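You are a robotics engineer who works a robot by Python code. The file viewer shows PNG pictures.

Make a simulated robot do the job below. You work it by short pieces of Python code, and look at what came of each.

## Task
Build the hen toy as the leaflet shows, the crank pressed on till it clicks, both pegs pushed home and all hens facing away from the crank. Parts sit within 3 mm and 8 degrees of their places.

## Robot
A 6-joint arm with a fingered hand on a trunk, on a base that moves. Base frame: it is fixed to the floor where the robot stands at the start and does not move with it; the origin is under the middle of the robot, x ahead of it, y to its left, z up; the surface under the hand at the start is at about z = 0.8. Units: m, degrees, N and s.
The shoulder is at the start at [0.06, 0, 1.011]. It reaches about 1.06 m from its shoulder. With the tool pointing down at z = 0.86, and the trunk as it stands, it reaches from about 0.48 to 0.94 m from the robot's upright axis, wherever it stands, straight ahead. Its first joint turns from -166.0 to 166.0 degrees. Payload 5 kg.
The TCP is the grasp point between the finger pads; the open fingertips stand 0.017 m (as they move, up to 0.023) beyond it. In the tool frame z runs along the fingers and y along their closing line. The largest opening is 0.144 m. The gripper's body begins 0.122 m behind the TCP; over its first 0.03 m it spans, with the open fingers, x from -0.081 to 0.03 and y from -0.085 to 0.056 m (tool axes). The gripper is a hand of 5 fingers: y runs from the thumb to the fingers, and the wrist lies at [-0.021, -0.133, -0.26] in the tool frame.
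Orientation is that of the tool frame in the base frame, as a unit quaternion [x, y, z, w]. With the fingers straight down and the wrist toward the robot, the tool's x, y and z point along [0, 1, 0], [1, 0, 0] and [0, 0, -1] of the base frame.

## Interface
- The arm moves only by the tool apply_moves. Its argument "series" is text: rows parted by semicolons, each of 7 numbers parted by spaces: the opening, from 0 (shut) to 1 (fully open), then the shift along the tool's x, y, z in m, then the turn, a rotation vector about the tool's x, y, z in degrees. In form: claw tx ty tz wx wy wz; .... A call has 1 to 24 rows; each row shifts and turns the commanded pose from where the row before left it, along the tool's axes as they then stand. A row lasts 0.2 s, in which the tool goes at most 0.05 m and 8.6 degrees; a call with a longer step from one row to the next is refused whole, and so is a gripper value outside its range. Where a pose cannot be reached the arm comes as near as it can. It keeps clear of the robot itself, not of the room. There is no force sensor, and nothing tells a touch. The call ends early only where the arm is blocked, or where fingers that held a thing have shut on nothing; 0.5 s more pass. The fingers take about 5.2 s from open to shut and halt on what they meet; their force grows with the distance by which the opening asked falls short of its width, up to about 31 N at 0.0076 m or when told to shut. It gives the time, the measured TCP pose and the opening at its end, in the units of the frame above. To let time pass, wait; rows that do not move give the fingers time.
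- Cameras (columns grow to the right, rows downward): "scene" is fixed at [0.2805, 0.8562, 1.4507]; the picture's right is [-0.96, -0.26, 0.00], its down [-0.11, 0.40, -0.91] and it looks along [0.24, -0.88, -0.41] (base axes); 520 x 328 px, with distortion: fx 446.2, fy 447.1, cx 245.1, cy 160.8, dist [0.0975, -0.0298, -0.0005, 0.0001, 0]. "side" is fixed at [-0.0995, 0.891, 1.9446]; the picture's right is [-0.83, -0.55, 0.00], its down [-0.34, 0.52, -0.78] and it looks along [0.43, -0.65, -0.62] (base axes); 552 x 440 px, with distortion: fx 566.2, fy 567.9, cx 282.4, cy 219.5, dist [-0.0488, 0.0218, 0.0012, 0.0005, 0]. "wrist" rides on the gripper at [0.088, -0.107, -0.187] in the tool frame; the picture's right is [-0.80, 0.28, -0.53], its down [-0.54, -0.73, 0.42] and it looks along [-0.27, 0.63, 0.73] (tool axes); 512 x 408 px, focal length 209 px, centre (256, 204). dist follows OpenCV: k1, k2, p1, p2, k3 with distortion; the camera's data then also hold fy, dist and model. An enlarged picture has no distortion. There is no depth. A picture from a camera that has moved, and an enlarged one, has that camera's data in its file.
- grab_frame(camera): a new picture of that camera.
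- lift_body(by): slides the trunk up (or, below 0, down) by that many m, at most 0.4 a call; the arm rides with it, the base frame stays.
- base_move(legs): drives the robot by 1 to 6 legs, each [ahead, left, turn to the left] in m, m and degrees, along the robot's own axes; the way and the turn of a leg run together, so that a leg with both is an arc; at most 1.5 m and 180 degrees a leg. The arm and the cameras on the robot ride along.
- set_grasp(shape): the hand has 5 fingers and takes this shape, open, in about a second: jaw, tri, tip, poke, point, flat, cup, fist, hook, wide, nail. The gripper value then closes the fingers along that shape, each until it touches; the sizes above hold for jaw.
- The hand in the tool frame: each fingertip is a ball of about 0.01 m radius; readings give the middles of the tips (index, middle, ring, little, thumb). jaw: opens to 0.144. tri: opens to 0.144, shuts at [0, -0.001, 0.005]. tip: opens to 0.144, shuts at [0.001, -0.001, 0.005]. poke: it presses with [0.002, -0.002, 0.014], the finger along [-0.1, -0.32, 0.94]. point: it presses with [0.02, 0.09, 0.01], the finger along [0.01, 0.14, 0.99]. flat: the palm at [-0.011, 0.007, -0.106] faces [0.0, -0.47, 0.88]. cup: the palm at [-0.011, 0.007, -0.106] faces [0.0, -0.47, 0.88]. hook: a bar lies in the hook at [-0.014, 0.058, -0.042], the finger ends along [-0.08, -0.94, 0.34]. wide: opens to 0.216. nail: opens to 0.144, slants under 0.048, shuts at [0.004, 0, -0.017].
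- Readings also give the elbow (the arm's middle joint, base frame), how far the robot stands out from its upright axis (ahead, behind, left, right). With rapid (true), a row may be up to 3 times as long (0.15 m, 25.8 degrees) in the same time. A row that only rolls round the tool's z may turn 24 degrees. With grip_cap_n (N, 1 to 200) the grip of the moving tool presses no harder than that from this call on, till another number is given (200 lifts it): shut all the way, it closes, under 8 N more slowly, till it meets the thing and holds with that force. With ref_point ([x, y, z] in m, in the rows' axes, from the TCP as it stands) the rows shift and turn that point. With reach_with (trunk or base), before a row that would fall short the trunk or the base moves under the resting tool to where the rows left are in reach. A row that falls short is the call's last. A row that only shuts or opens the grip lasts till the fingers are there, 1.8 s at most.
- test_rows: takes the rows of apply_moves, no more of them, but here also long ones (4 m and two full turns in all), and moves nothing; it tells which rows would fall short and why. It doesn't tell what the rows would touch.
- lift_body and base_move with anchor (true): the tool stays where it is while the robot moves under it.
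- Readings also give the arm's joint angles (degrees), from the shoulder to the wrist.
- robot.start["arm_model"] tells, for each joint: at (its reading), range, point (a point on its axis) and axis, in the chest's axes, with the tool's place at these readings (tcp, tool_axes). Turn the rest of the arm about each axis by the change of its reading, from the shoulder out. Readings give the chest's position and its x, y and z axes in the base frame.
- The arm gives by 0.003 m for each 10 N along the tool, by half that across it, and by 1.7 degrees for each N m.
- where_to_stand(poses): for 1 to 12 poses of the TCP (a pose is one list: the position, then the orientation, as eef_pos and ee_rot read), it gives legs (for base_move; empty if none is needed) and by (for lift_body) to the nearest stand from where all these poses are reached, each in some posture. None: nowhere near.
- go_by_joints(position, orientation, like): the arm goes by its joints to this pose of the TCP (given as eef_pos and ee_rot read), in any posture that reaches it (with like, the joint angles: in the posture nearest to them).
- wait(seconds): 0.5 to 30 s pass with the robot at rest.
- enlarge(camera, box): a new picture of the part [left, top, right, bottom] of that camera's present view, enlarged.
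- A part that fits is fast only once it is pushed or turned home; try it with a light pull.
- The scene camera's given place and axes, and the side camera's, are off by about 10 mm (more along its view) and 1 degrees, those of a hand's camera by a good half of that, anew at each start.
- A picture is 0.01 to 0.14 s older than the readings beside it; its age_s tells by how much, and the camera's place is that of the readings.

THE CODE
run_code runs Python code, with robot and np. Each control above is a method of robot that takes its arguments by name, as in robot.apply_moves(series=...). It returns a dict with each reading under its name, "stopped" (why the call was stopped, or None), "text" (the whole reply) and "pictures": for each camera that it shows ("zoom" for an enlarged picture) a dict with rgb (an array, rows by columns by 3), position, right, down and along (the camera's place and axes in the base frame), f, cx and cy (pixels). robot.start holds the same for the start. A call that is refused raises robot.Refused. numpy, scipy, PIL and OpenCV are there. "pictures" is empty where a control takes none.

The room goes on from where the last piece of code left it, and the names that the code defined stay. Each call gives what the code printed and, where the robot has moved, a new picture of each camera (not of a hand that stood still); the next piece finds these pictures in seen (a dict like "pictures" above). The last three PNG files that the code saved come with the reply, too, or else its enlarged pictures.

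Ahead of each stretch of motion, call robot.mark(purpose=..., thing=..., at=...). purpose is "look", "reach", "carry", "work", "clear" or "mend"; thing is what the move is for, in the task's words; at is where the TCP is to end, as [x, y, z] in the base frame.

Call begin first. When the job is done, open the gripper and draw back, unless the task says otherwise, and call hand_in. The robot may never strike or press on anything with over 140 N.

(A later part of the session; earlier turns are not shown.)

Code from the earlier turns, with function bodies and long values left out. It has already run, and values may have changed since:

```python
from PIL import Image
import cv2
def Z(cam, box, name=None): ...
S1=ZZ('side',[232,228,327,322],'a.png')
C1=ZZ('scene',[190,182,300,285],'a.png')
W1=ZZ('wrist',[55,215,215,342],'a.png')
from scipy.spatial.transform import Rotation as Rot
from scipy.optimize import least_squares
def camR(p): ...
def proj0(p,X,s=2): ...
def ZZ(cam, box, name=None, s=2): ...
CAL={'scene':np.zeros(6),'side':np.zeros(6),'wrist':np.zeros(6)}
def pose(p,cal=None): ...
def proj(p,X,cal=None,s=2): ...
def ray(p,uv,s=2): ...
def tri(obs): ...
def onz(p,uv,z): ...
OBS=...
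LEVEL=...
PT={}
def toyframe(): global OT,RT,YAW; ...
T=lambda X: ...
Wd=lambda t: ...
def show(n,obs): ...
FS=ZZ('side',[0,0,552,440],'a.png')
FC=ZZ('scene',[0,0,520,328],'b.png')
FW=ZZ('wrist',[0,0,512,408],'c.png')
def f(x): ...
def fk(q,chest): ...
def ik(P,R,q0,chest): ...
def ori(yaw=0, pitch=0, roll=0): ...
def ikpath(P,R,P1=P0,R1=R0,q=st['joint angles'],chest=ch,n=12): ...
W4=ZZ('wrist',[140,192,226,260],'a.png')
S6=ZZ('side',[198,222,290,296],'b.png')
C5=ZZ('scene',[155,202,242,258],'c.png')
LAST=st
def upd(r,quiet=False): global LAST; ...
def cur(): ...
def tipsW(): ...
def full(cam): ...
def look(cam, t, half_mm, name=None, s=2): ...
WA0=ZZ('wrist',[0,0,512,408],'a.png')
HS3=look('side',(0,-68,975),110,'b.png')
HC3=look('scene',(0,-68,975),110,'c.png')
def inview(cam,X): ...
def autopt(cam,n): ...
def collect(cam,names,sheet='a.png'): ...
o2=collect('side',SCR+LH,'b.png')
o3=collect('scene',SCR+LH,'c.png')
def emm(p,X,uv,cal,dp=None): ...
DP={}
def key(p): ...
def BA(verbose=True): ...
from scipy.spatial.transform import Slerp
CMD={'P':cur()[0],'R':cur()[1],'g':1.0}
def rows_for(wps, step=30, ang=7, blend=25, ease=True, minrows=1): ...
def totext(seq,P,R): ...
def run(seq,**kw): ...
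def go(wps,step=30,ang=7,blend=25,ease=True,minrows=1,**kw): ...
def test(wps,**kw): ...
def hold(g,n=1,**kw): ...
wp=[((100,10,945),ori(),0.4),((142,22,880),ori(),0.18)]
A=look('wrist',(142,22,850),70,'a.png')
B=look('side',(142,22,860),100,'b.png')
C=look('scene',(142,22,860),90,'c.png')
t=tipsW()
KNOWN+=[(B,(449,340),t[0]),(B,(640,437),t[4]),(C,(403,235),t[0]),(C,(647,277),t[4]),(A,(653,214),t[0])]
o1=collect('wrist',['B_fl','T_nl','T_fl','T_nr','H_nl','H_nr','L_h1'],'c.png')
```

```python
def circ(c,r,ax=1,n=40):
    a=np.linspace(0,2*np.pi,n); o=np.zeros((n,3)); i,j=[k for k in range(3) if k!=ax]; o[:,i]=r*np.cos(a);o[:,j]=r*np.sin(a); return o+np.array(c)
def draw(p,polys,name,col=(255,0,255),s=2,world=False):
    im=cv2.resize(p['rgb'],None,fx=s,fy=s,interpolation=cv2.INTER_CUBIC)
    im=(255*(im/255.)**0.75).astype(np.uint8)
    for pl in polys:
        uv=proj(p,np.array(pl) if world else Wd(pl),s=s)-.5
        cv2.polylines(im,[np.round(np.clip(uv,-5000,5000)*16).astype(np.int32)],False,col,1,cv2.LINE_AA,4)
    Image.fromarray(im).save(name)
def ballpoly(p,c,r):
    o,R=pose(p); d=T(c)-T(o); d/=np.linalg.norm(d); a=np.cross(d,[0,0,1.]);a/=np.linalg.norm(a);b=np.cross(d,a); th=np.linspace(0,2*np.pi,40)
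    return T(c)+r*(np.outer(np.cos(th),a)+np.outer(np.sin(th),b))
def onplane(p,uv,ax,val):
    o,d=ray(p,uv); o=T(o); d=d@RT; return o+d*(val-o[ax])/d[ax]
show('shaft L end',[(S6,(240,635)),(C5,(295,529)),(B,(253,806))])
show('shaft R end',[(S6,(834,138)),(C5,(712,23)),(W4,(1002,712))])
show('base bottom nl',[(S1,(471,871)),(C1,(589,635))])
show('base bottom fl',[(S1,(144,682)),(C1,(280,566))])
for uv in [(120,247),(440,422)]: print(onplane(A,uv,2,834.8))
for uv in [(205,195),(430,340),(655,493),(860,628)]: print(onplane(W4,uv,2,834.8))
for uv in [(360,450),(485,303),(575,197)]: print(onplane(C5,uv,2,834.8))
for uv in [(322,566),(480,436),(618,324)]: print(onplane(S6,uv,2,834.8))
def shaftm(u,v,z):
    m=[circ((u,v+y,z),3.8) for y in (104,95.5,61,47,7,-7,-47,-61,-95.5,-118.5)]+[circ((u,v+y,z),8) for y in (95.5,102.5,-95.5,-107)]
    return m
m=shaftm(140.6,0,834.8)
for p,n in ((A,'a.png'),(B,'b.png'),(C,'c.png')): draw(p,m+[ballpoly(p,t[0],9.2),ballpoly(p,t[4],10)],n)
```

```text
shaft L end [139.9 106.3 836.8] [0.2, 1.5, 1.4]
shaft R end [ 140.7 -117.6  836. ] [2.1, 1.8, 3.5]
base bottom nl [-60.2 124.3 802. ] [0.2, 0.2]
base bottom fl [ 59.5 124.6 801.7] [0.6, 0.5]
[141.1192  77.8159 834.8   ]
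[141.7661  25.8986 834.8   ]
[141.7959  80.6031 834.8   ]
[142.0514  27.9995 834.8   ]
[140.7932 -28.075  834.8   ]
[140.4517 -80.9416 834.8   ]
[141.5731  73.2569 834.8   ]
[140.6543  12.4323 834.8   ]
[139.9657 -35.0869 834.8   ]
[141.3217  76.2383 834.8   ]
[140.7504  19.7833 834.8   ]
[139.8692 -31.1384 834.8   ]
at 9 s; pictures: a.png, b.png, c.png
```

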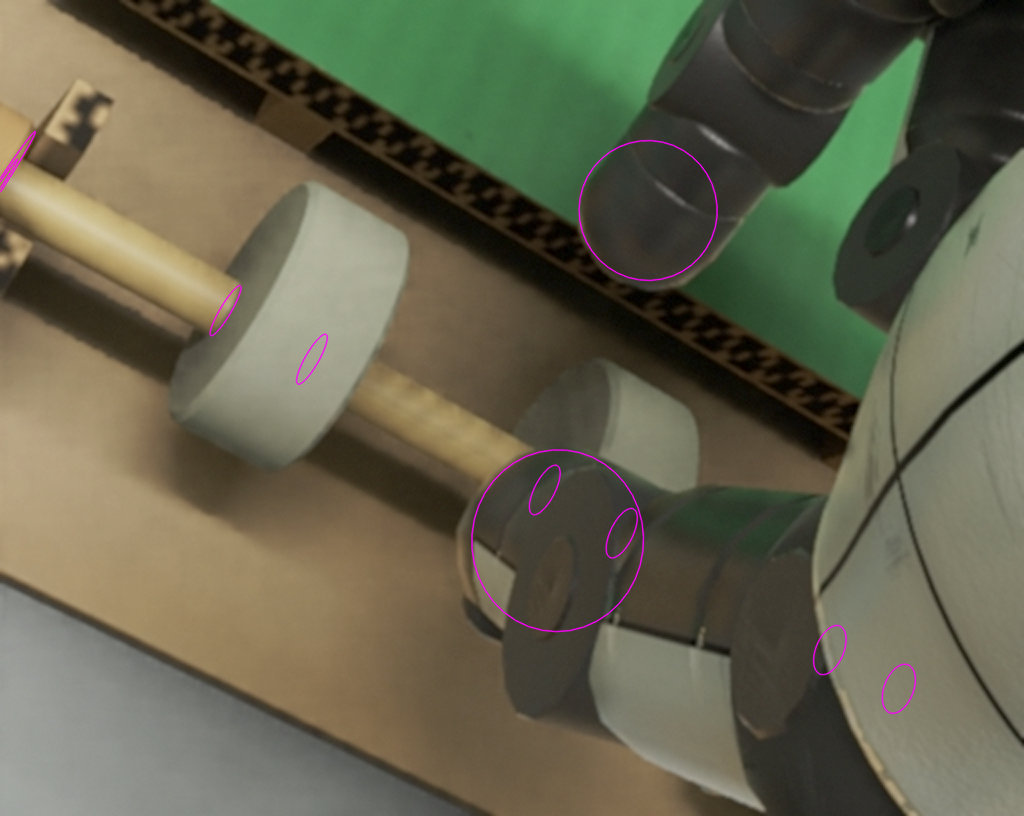

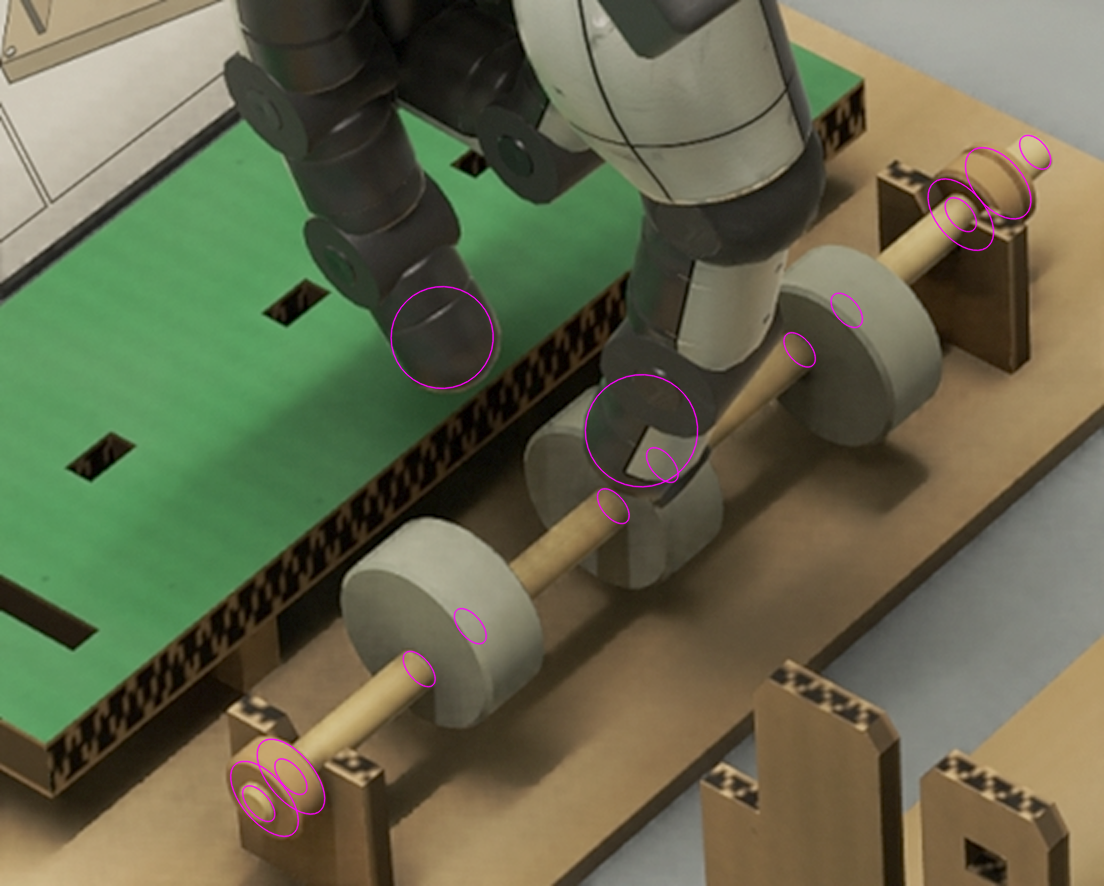

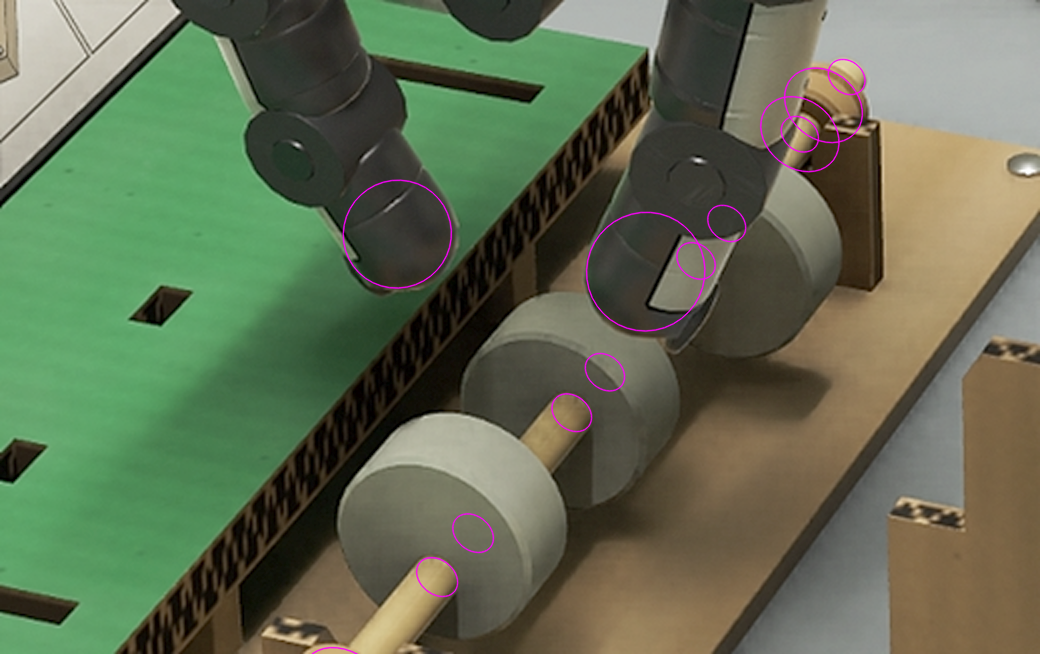

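```python
def off(): return T(cur()[0])-T(CMD['P'])
o=off(); print(o)
robot.mark(purpose='reach',thing='camshaft',at=Wd((141.3,21,839.5)).tolist())
go([(np.array((141.3,21,858))-o,ori(),0.125),(np.array((141.3,21,839.5))-o,None,None)],step=8)
hold(0,1,grip_cap_n=20)
A=look('wrist',(142,22,840),70,'a.png');B=look('side',(142,22,850),100,'b.png');C=look('scene',(142,22,850),90,'c.png')
print(T(tipsW()[[0,4]]))
```

```text
[0.0232 1.3475 1.5   ]
t 11.3 stopped None TCP [138.8  20.5 838.1] ypr [ 0.  -0.2 -0. ] gap 0.0177 q [6.5, 4.3, 0.0, 99.8, -9.0, 45.4, -16.4] chest 0.8116
  tips [[0.9, 18.0, 6.2], [-13.1, -4.7, -66.9], [-35.5, -10.5, -77.9], [-51.8, -11.3, -86.7], [0.0, -19.9, 3.9]]
  off cmd [-2.5  0.8  0.1] [ 0.16 -0.01 -0.03]
t 12.8 stopped None TCP [140.6  20.5 838.3] ypr [-0.1 -0.   0. ] gap 0.0001 q [6.5, 4.3, 0.0, 99.7, -9.0, 45.3, -16.3] chest 0.8114
  tips [[2.3, 9.7, 5.6], [-12.3, -5.9, -76.7], [-35.5, -10.2, -85.9], [-50.6, -10.7, -93.7], [-0.1, -12.7, 4.2]]
  off cmd [-0.7  0.8  0.3] [0.   0.   0.13]
[[150.2612  22.7645 832.7   ]
 [127.8556  20.4169 834.1   ]]
at 13 s; pictures: scene, wrist, side, a.png, b.png, c.png
```

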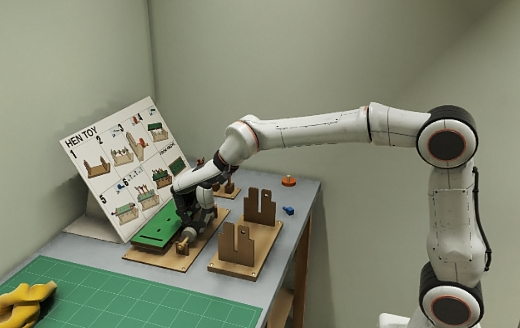

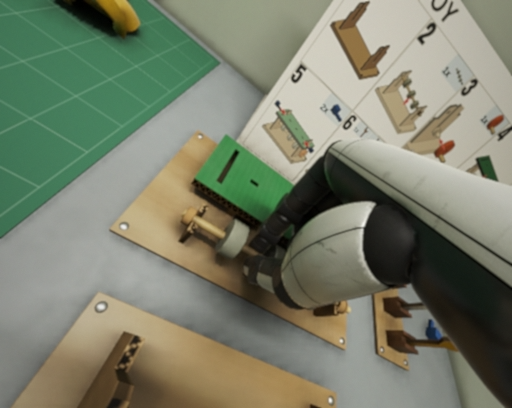

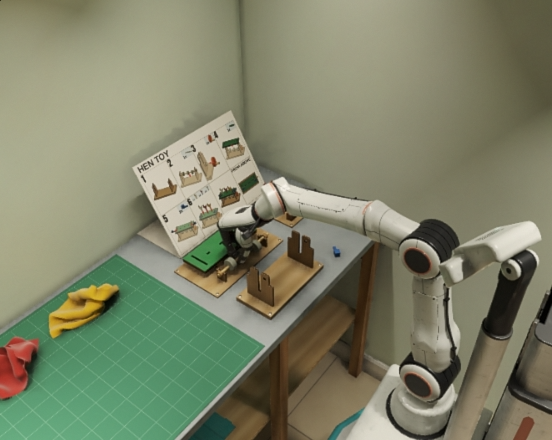

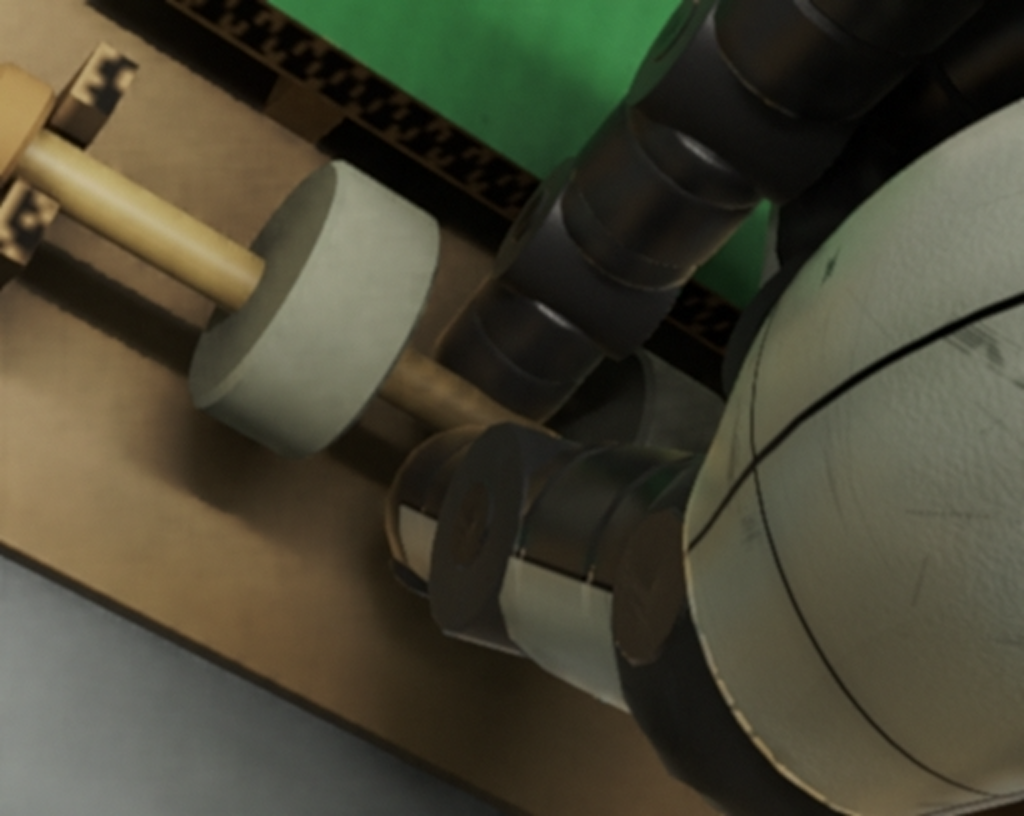

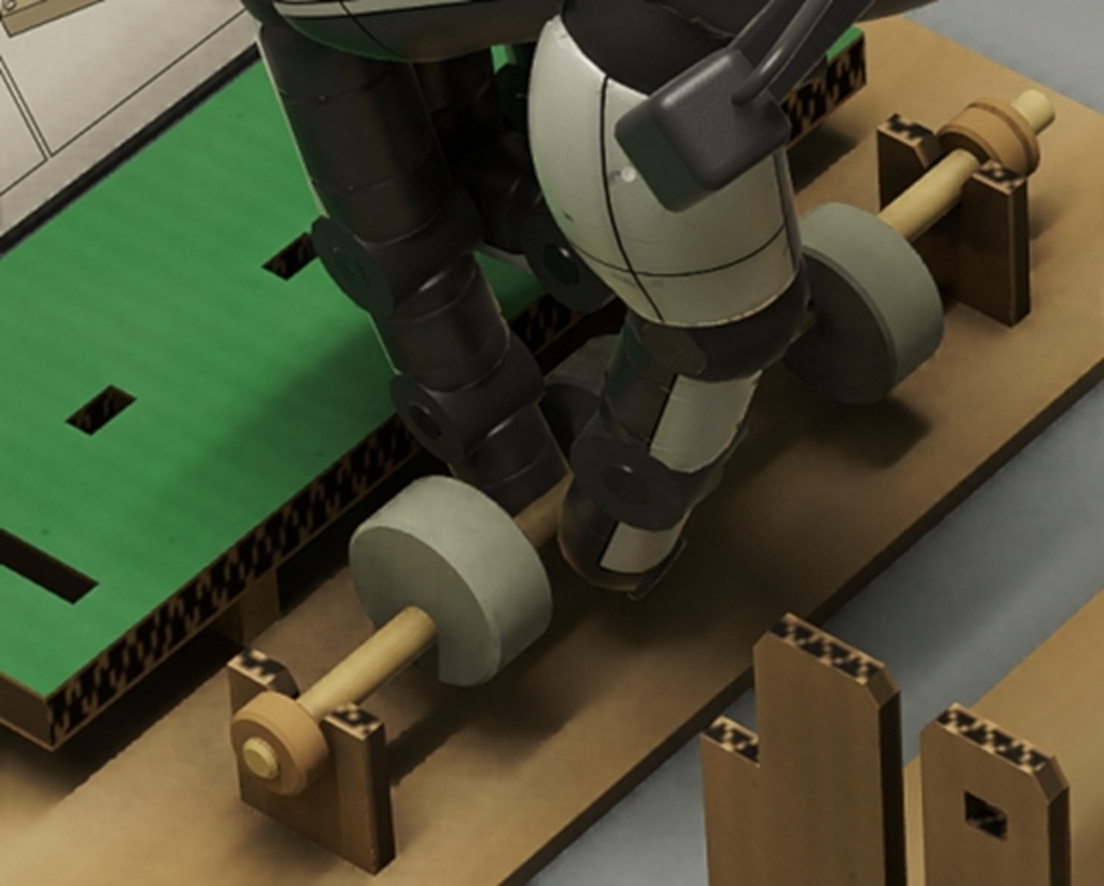

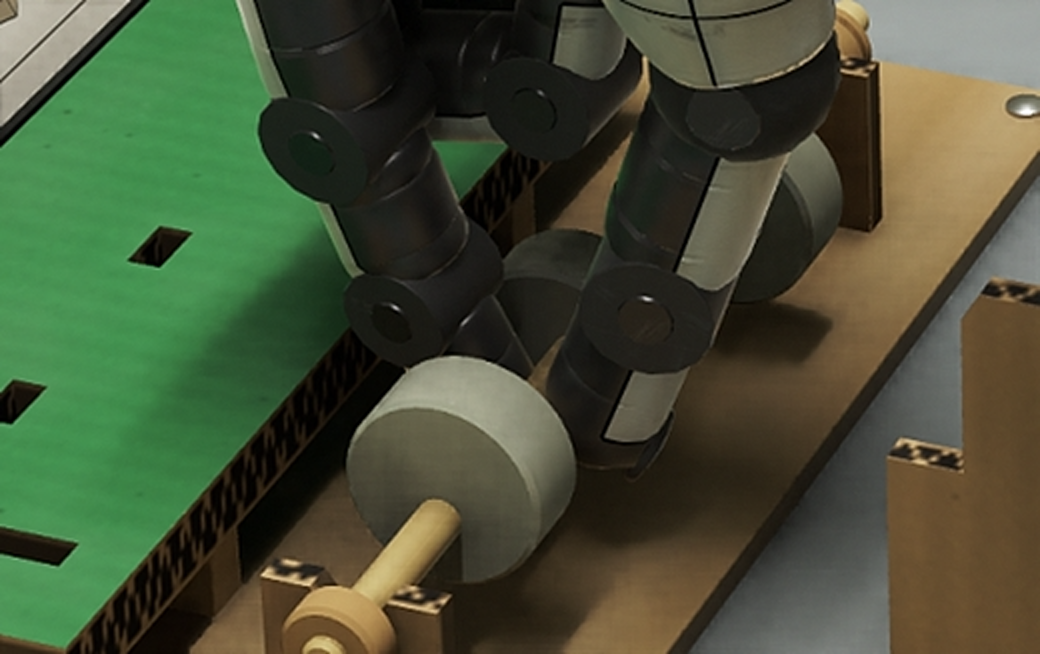

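```python
robot.mark(purpose='carry',thing='camshaft',at=Wd((0,21,858)).tolist())
c=T(CMD['P'])
go([(c+[0,0,35],None,None)],step=7)
A=look('wrist',(142,22,870),130,'a.png');B=look('side',(142,0,865),120,'b.png');C=look('scene',(142,0,865),110,'c.png')
print(T(tipsW()[[0,4]]))
```

```text
t 14.6 stopped None TCP [139.5  19.4 873. ] ypr [ 0.2 -0.1  0.1] gap 0.0001 q [6.4, 3.7, 0.0, 95.6, -10.9, 51.0, -17.6] chest 0.8114
  tips [[2.3, 9.7, 5.6], [-12.3, -2.9, -84.0], [-35.7, -5.9, -93.1], [-51.8, -7.6, -99.0], [-0.1, -12.7, 4.2]]
  off cmd [-1.8 -0.2  0. ] [ 0.08  0.08 -0.19]
[[149.2048  21.76   867.389 ]
 [126.8149  19.2839 868.8184]]
at 15 s; pictures: scene, wrist, side, a.png, b.png, c.png
```

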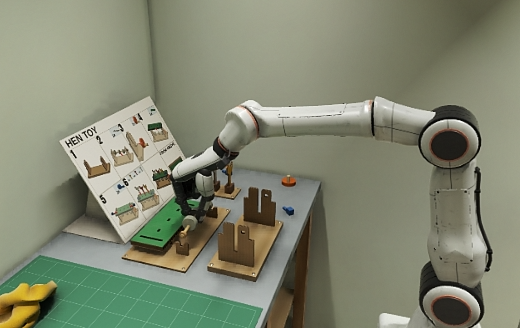

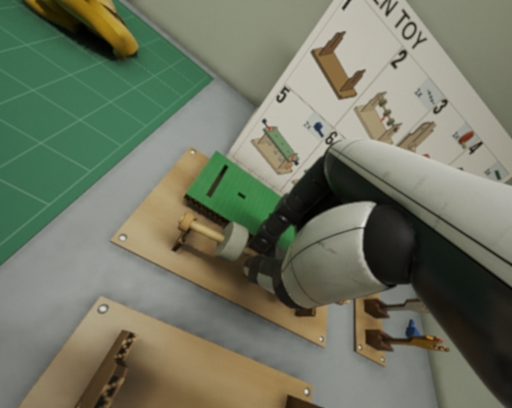

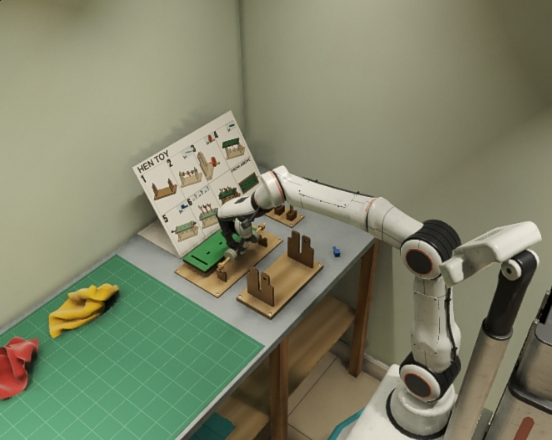

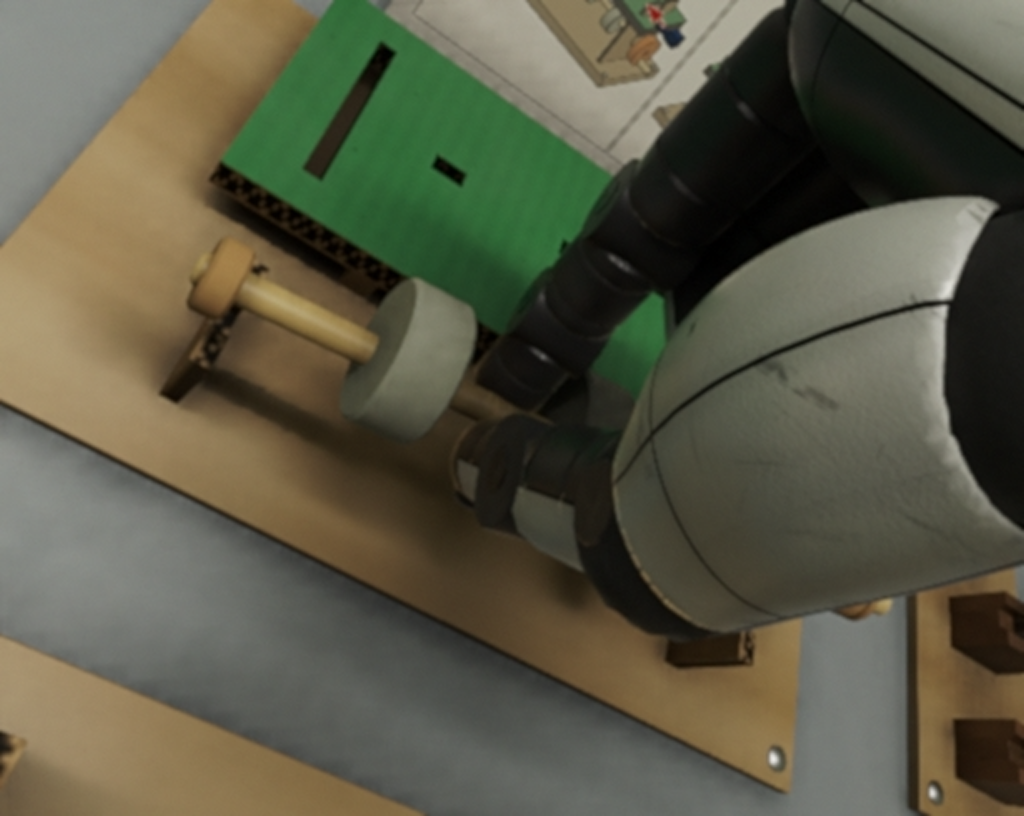

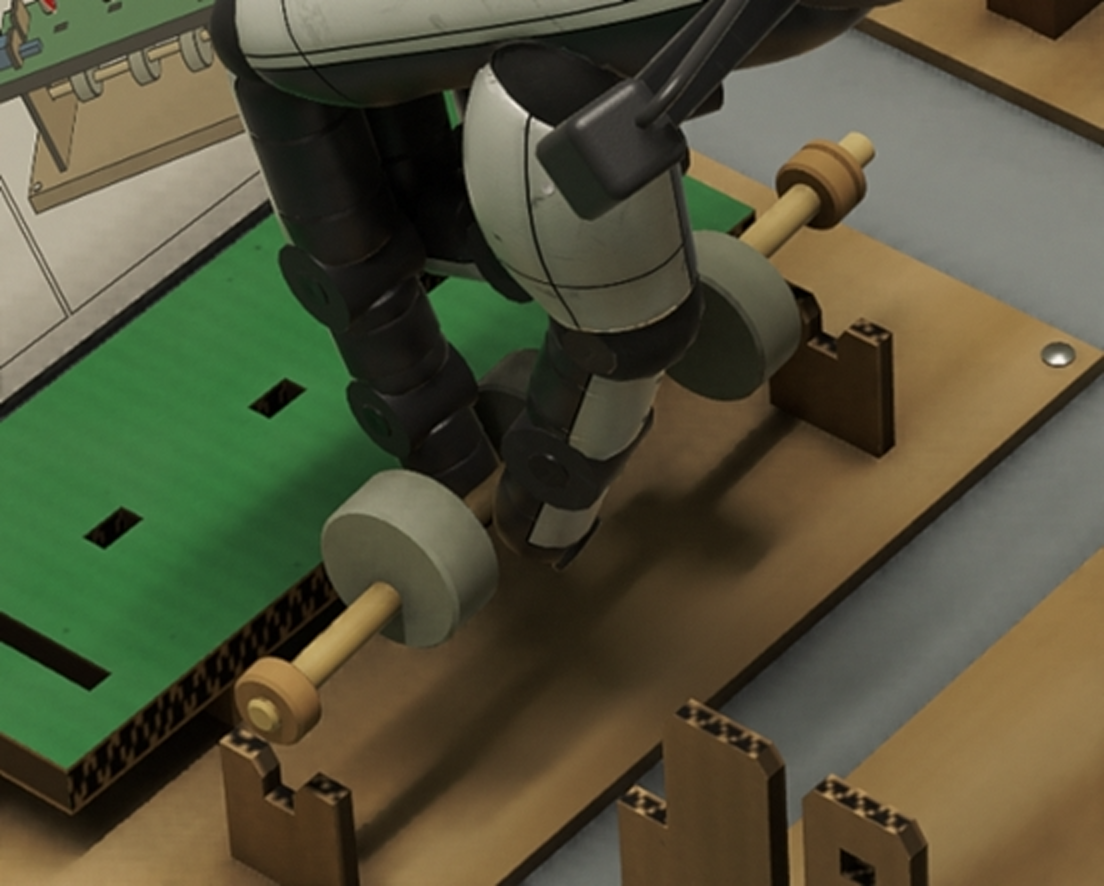

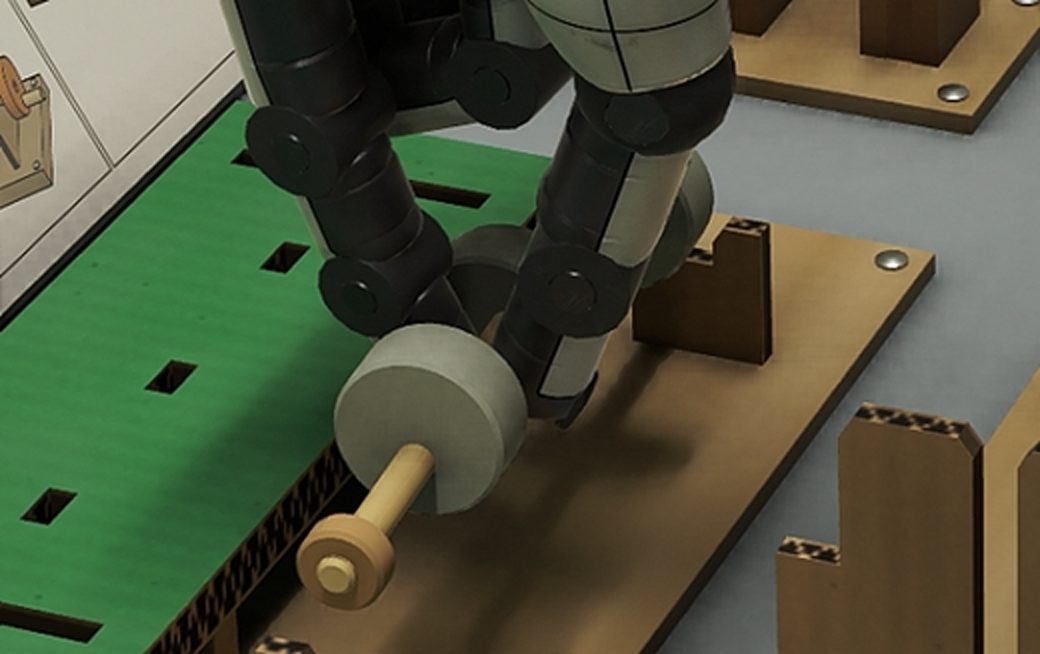

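```python
XL=show('L end',[(B,(260,715)),(C,(334,576))])
XL2=show('L collar',[(B,(277,700)),(C,(346,562)),(A,(222,278))])
X1=show('cam1 root',[(B,(384,600)),(C,(416,461)),(A,(369,348))])
XR=show('R end',[(B,(860,147)),(A,(884,601))])
def remeasure():
    for n,ob in [('Lwall out bottom near',[(S1,(492,743)),(C1,(574,542))]),('Lwall out bottom far',[(S1,(250,609)),(C1,(349,494))]),('Lwall out shoulder far',[(S1,(240,429)),(C1,(346,330))]),('Lwall slot bottom ctr',[(S1,(366,591)),(C1,(459,440)),(W1,(336,244))]),('Lwall hole ctr out',[(S1,(410,478)),(C1,(506,320))]),('Rwall in bottom near',[(S1,(861,382)),(C1,(710,284)),(W1,(748,674))]),('Rwall in bottom far',[(S1,(628,265)),(C1,(511,247)),(W1,(885,428))]),('Rwall in shoulder far',[(S1,(629,89)),(C1,(512,100))]),('Rwall slot bottom ctr',[(S1,(745,240)),(C1,(611,196)),(W1,(853,535))]),('Rwall hole ctr in',[(S1,(797,125)),(C1,(654,86))]),('Ltab top near',[(S1,(413,431)),(C1,(508,279)),(W1,(274,229))])]: show(n,ob)
remeasure()
ZB=815.6
def wallm(v,dz=0):
    pr=[(-44,0),(-44,73),(-30.5,73),(-30.5,103),(-26.5,107),(-8.3,107),(-4.3,103),(-4.3,33),(4.3,33),(4.3,103),(8.3,107),(26.5,107),(30.5,103),(30.5,73),(44,73),(44,0)]
    h=[(-22.5,86.5),(-13,86.5),(-13,95),(-22.5,95),(-22.5,86.5)]
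    return [np.array([(u,v,ZB+z+dz) for u,z in q]) for q in (pr,h)]
B1=look('side',(0,92,880),60);C1b=look('scene',(0,92,880),60);C2b=look('scene',(0,-92,880),60)
draw(B1,wallm(94.2),'a.png');draw(C1b,wallm(94.2),'b.png');draw(C2b,wallm(-89.7),'c.png')
```

```text
L end [131.5 105.6 871.5] [0.6, 0.6]
L collar [132.1  99.7 870.9] [0.9, 1.4, 0.4]
cam1 root [135.2  62.5 870.5] [2.3, 2.2, 2.1]
R end [ 149.8 -116.7  869.2] [2.7, 2.0]
Lwall out bottom near [-44.2  93.5 816.5] [0.7, 0.5]
Lwall out bottom far [ 44.   94.3 816.6] [0.2, 0.2]
Lwall out shoulder far [ 43.8  94.  889.1] [0.5, 0.4]
Lwall slot bottom ctr [  1.4  91.7 848.9] [1.6, 1.4, 1.3]
Lwall hole ctr out [-18.   94.4 907. ] [0.0, 0.0]
Rwall in bottom near [-43.7 -89.8 816.7] [1.2, 2.3, 4.7]
Rwall in bottom far [ 43.8 -89.  817.2] [0.7, 0.3, 1.0]
Rwall in shoulder far [ 43.9 -89.8 888.6] [0.3, 0.2]
Rwall slot bottom ctr [  0.7 -90.8 850. ] [0.7, 1.8, 2.8]
Rwall hole ctr in [-17.9 -89.8 906.5] [0.1, 0.1]
Ltab top near [-17.8  92.7 923.3] [1.3, 1.1, 2.6]
at 15 s; pictures: a.png, b.png, c.png
```

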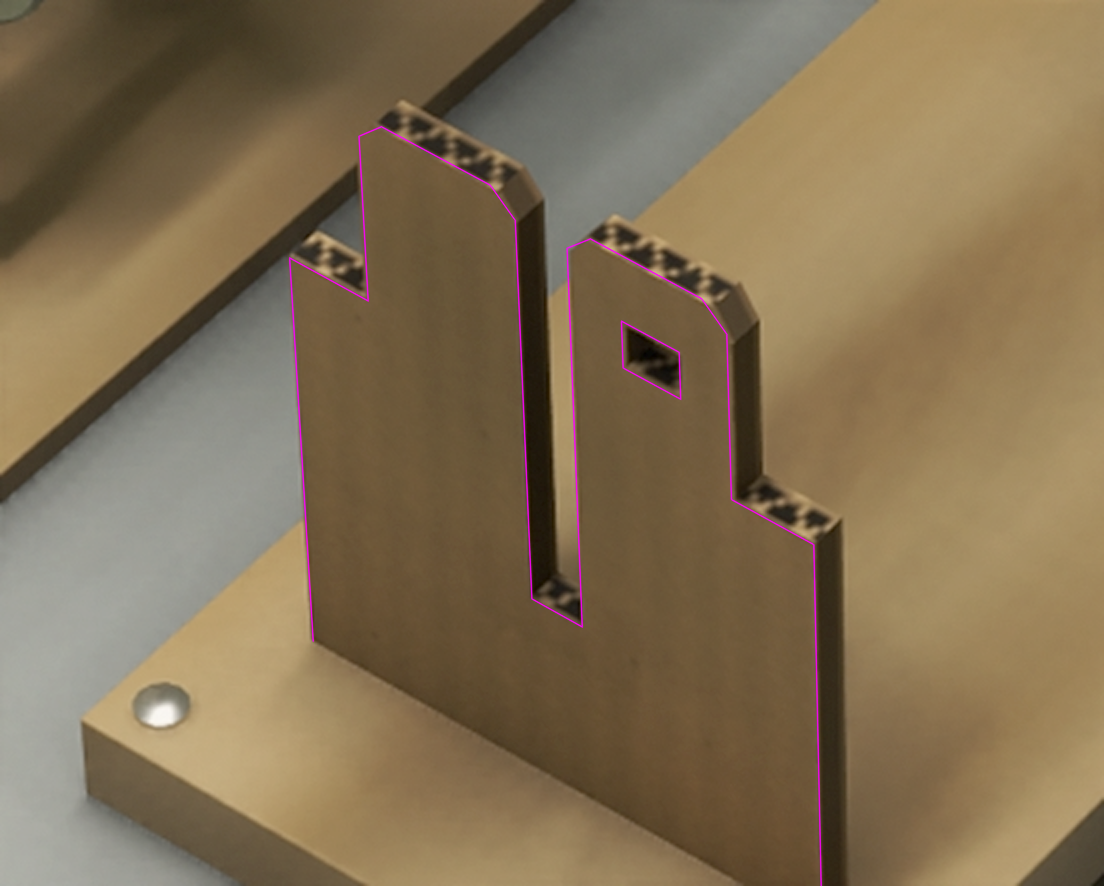

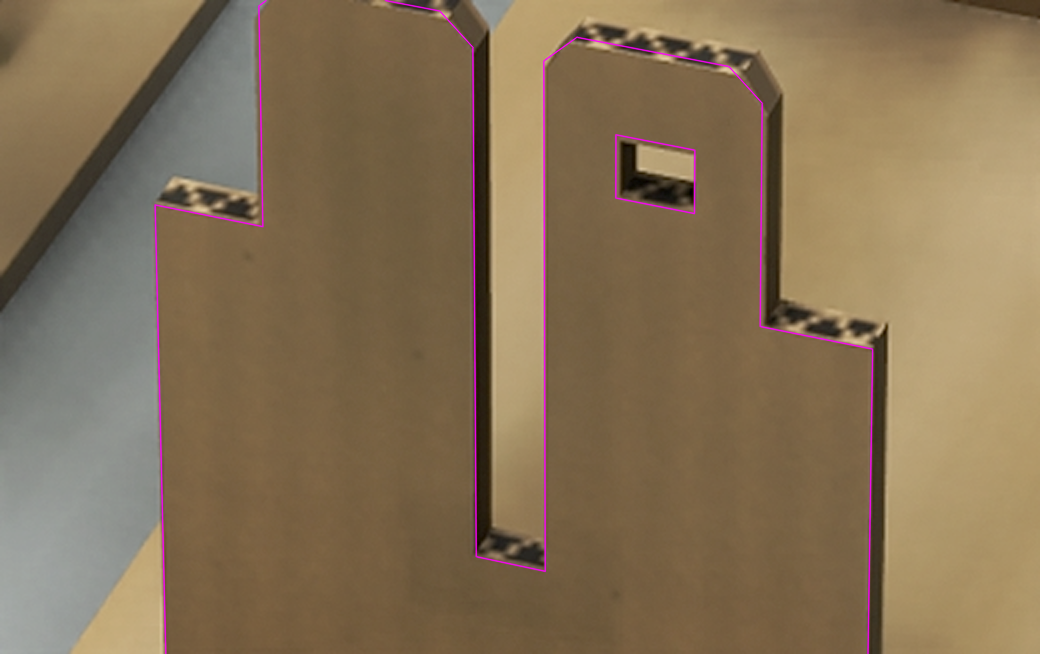

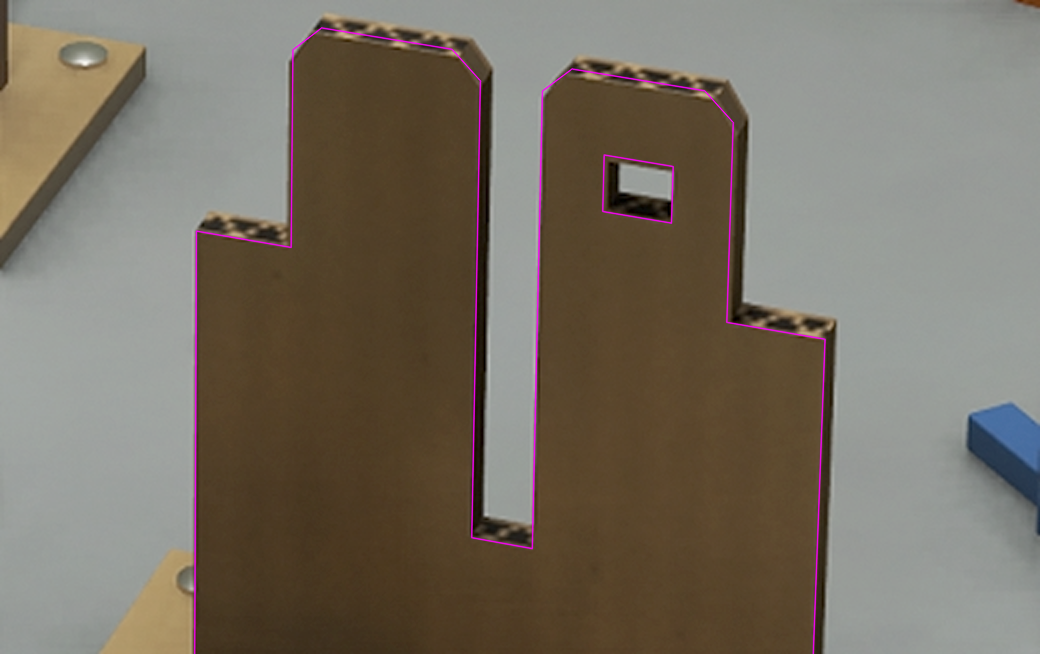

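```python
def rot_between(a,b):
    a=np.array(a,float);b=np.array(b,float);a/=np.linalg.norm(a);b/=np.linalg.norm(b);c=np.cross(a,b);n=np.linalg.norm(c)
    return Rot.from_rotvec(c/n*np.arctan2(n,a@b)).as_matrix() if n>1e-9 else np.eye(3)
def place(tnow,twant,dR=np.eye(3),base='cmd'):
    # TCP pose that takes a held point from tnow to twant (toy mm), turning by dR (toy axes)
    P,R=(CMD['P'],CMD['R']) if base=='cmd' else cur()
    return np.array(twant)+dR@(T(P)-np.array(tnow)), RT@dR@RT.T@R
d=T(XL)-T(XR); d/=np.linalg.norm(d); mid=T(XL)-d*105
tp,Rp=place(mid,(0,0,931),rot_between(d,[0,1,0]),'cur'); print(mid,tp)
c=T(CMD['P'])
go([((c[0]-20,c[1],958),None,None),(tp+[10,0,24],Rp,None),(tp,Rp,None)],step=18,blend=40)
A=look('wrist',(0,70,925),70,'a.png');B=look('side',(0,0,915),120,'b.png');C=look('scene',(0,0,915),110,'c.png')
```

```text
[140.0873   0.9525 870.3684] [  0.9502  18.4782 933.4406]
t 18.4 stopped None TCP [  0.5  18.3 932.1] ypr [-4.4 -0.2 -0.4] gap 0.0001 q [6.0, -18.8, 0.0, 109.3, -18.6, 61.8, -14.2] chest 0.8112
  tips [[2.3, 9.7, 5.6], [-12.3, -2.9, -84.0], [-35.7, -5.9, -93.1], [-51.8, -7.6, -99.0], [-0.1, -12.7, 4.2]]
  off cmd [-0.4 -0.2 -1.3] [ 0.15  0.09 -0.15]
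at 18 s; pictures: scene, wrist, side, a.png, b.png, c.png
```

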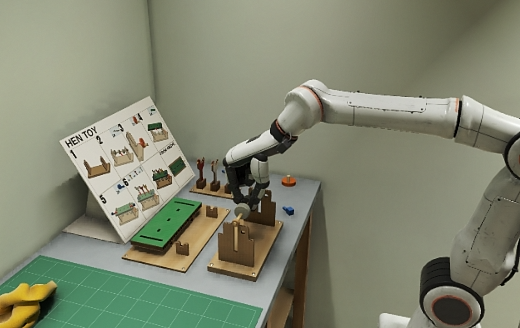

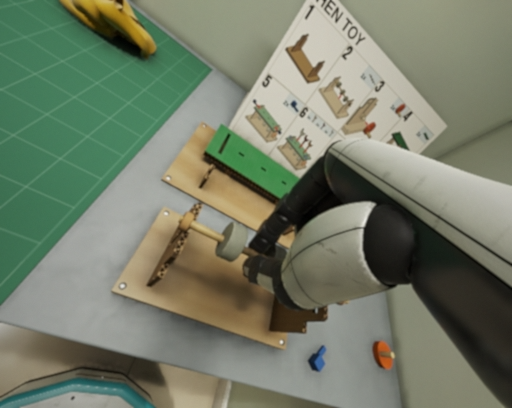

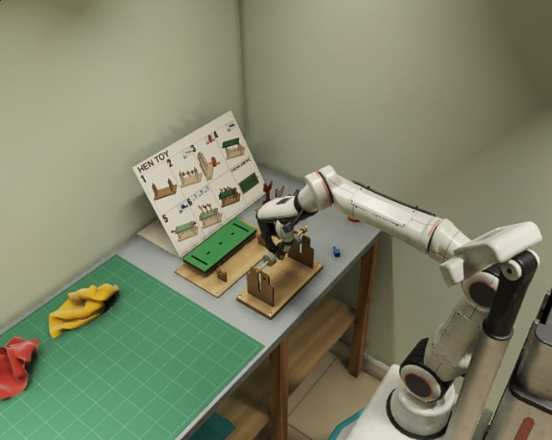

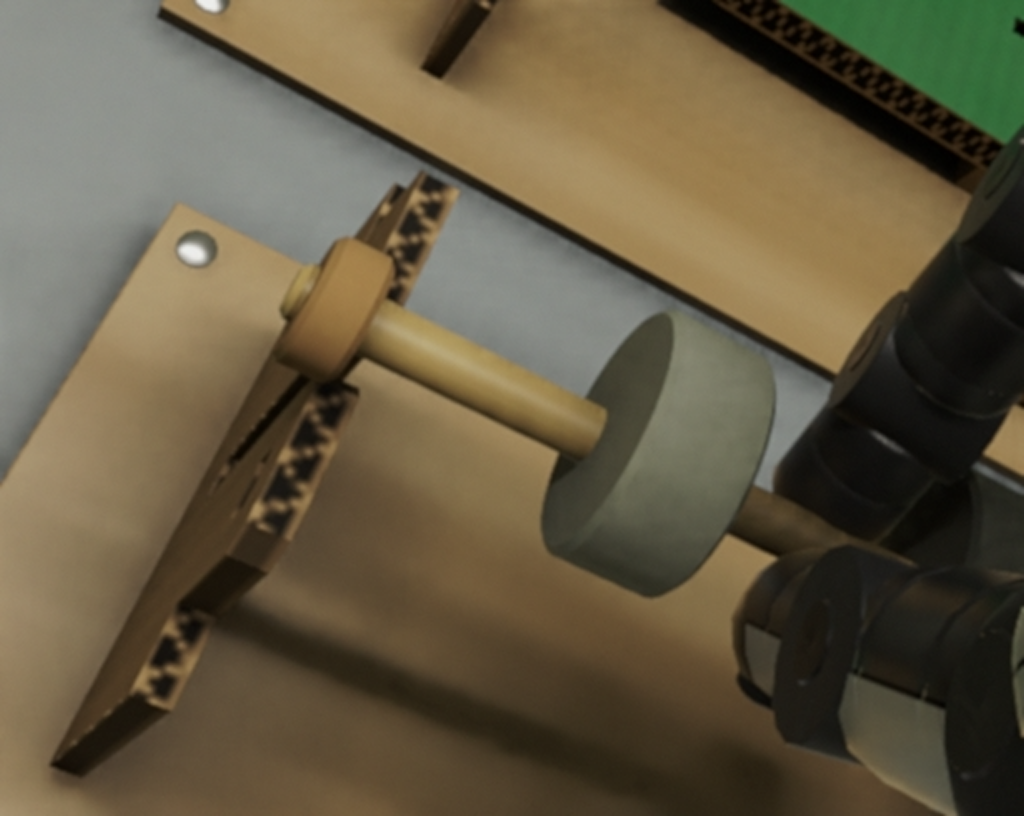

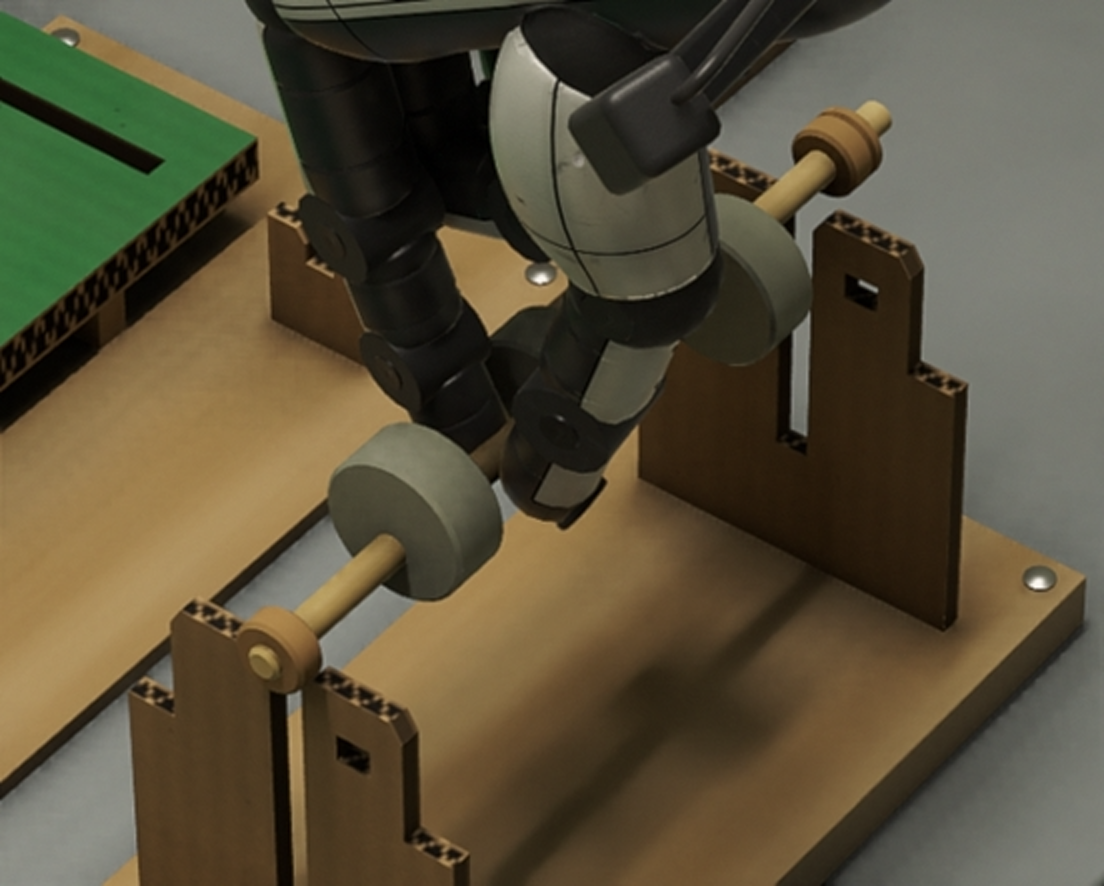

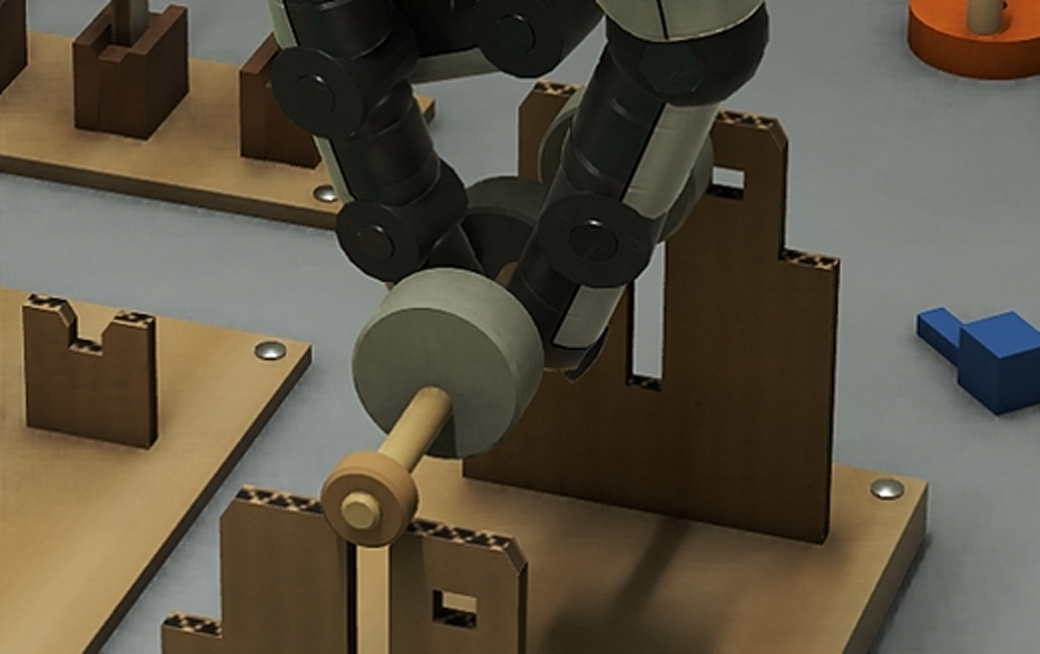

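```python
o1=collect('wrist',['B_fl','B_nl','B_nr','T_nl','T_fl','L_h1'],'c.png')
for n in o1: OBS[n].append(o1[n])
def pose(p,cal=None):
    d=(cal or CAL)[p['cam']]
    if '_R' not in p: p['_R']=camR(p); p['_k']=key(p)
    R=p['_R']; o,R=p['position']+R@d[:3], R@Rot.from_rotvec(d[3:]).as_matrix()
    if cal is None and p['cam']=='wrist':
        dp=DP.get(key(p))
        if dp is not None: o=o+dp[:3]; R=Rot.from_rotvec(dp[3:]).as_matrix()@R
    return o,R
BA()
A2=look('wrist',(0,-110,925),50,'a.png')
```

```text
wrist B_fl err mm 0.97 area 42
wrist B_nl err mm 1.22 area 46
wrist B_nr err mm 1.1 area 43
wrist T_nl err mm 1.05 area 41
wrist T_fl err mm 0.95 area 33
wrist L_h1 err mm 0.64 area 55
yaw -3.590613427460985 O [ 0.5249 -0.0517  0.    ]
cost 64.0933577481977 346
scene [ -4.9181 -11.9323 -22.8499] [ 0.0979 -0.1283 -0.3585] sd [2.5234 1.1726 1.2569] [0.0591 0.1296 0.0574]
side [ 6.2703 -0.2666  0.4644] [-0.3615 -0.0777  0.2454] sd [3.0807 1.7368 1.7038] [0.0651 0.1149 0.0789]
wrist [-1.887  -2.8455 13.2212] [ 0.0609 -0.1964  0.3765] sd [0.5953 0.6251 0.7188] [0.1065 0.0898 0.112 ]
B_nl [-52.2 117.  816.6] [0.5 0.7 0.7] [0.4, 0.6, 0.1, 0.1, 0.3, 0.2, 0.0]
B_fl [ 52.  116.9 816.7] [0.5 0.7 0.7] [0.4, 0.2, 0.2, 0.1, 0.3, 0.2, 0.1, 0.1, 0.0]
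B_nr [ -52.  -116.9  816.7] [0.5 0.8 0.7] [0.2, 0.2, 0.1, 0.5, 0.2, 0.1, 0.1, 0.0, 0.1]
T_nl [112.7 142.  808.2] [0.6 0.7 0.7] [0.2, 0.4, 0.2, 0.1, 0.1, 0.1, 0.2, 0.2, 0.1]
T_fl [266.6 142.1 808.5] [0.7 0.8 0.7] [0.2, 0.3, 0.8, 0.1, 0.2, 0.2, 0.1, 0.0]
T_nr [ 112.7 -141.5  808.3] [0.6 0.8 0.7] [0.2, 0.4, 0.5, 0.2, 0.5, 0.1, 0.2, 0.1, 0.1]
T_fr [ 266.5 -141.7  808.3] [0.8 1.  0.7] [0.2, 0.3]
H_nl [ 127.4 -221.8  808.6] [0.7 1.  0.8] [0.0, 0.4, 0.1, 0.2, 0.0]
H_nr [ 127.6 -275.7  808.5] [0.8 1.1 0.8] [0.1, 0.2, 0.4, 0.1, 0.0]
H_fl [ 261.5 -222.1  808.6] [0.9 1.1 0.8] [0.1, 0.2, 0.9, 0.1, 0.0]
crank_top [ -13.6 -364.3  836.6] [0.9 1.4 0.9] [0.1, 0.1, 0.1, 0.4]
L_nl [180.2 115.5 835.3] [0.6 0.7 0.7] [0.2, 0.2, 0.5]
L_fl [268.1 116.  835.3] [0.7 0.8 0.7] [0.6, 0.2, 0.8]
L_nr [ 180.4 -115.3  835.4] [0.6 0.9 0.7] [0.2, 0.4, 0.5]
L_fr [ 267.9 -115.7  835.3] [0.7 0.9 0.7] [0.1, 0.2, 0.4]
L_h1 [224.7  54.  835.4] [0.6 0.7 0.7] [0.2, 0.4, 0.4, 0.1, 0.2, 0.1, 0.0, 0.1]
L_h2 [224.8   0.  835.4] [0.6 0.8 0.7] [0.2, 0.2, 0.5, 0.1, 0.1, 0.2]
L_h3 [224.9 -54.  835.3] [0.6 0.8 0.7] [0.2, 0.2, 0.6, 0.0, 0.1, 0.1]
Bc_nl [-60.  124.2 815.5] [0.5 0.8 0.7] [0.2, 0.0, 0.1]
Bc_fl [ 59.9 124.5 815.5] [0.6 0.7 0.7] [0.1, 0.2, 0.3]
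Bc_nr [ -59.4 -125.2  815.4] [0.5 0.9 0.7] [0.3, 0.4, 0.3]
leaf_tl [ 448.6   97.5 1067.3] [1.8 1.6 1.3] [0.7, 1.3, 1.7]
leaf_tr [ 444.6 -318.5 1068.6] [2.5 2.7 1.3] [1.1, 0.8, 0.2]
[[-0.2, 1.4], [-0.1, 0.4], [-0.2, -0.5], [1.0, 0.3], [-0.0, 1.4], [-0.4, 0.8], [-0.6, 0.0], [0.6, -0.1], [0.5, -0.2], [0.6, 0.3], [0.6, -0.4], [0.1, -0.0], [0.7, -2.9], [0.5, -0.4], [0.3, -0.5], [-0.4, 0.9], [-0.3, 0.4], [0.1, 0.4], [-1.3, -0.4], [0.3, -1.1], [-0.9, -0.1], [-0.2, -0.9], [-0.7, -0.7]]
(np.float64(0.4171), np.float64(-0.0315), np.float64(1.1463)) [ 0.48 -0.07  0.07] [-0.04 -0.11 -0.03]
(np.float64(0.4185), np.float64(-0.0322), np.float64(1.3469)) [-0.23 -0.09  0.08] [-0.07  0.04 -0.  ]
(np.float64(0.4336), np.float64(0.0691), np.float64(1.1199)) [-0.47  0.11  0.26] [-0.    0.06  0.04]
(np.float64(0.5649), np.float64(0.0567), np.float64(1.0689)) [ 0.13 -0.15 -0.4 ] [ 0.1  -0.   -0.04]
at 18 s; pictures: c.png, a.png
```

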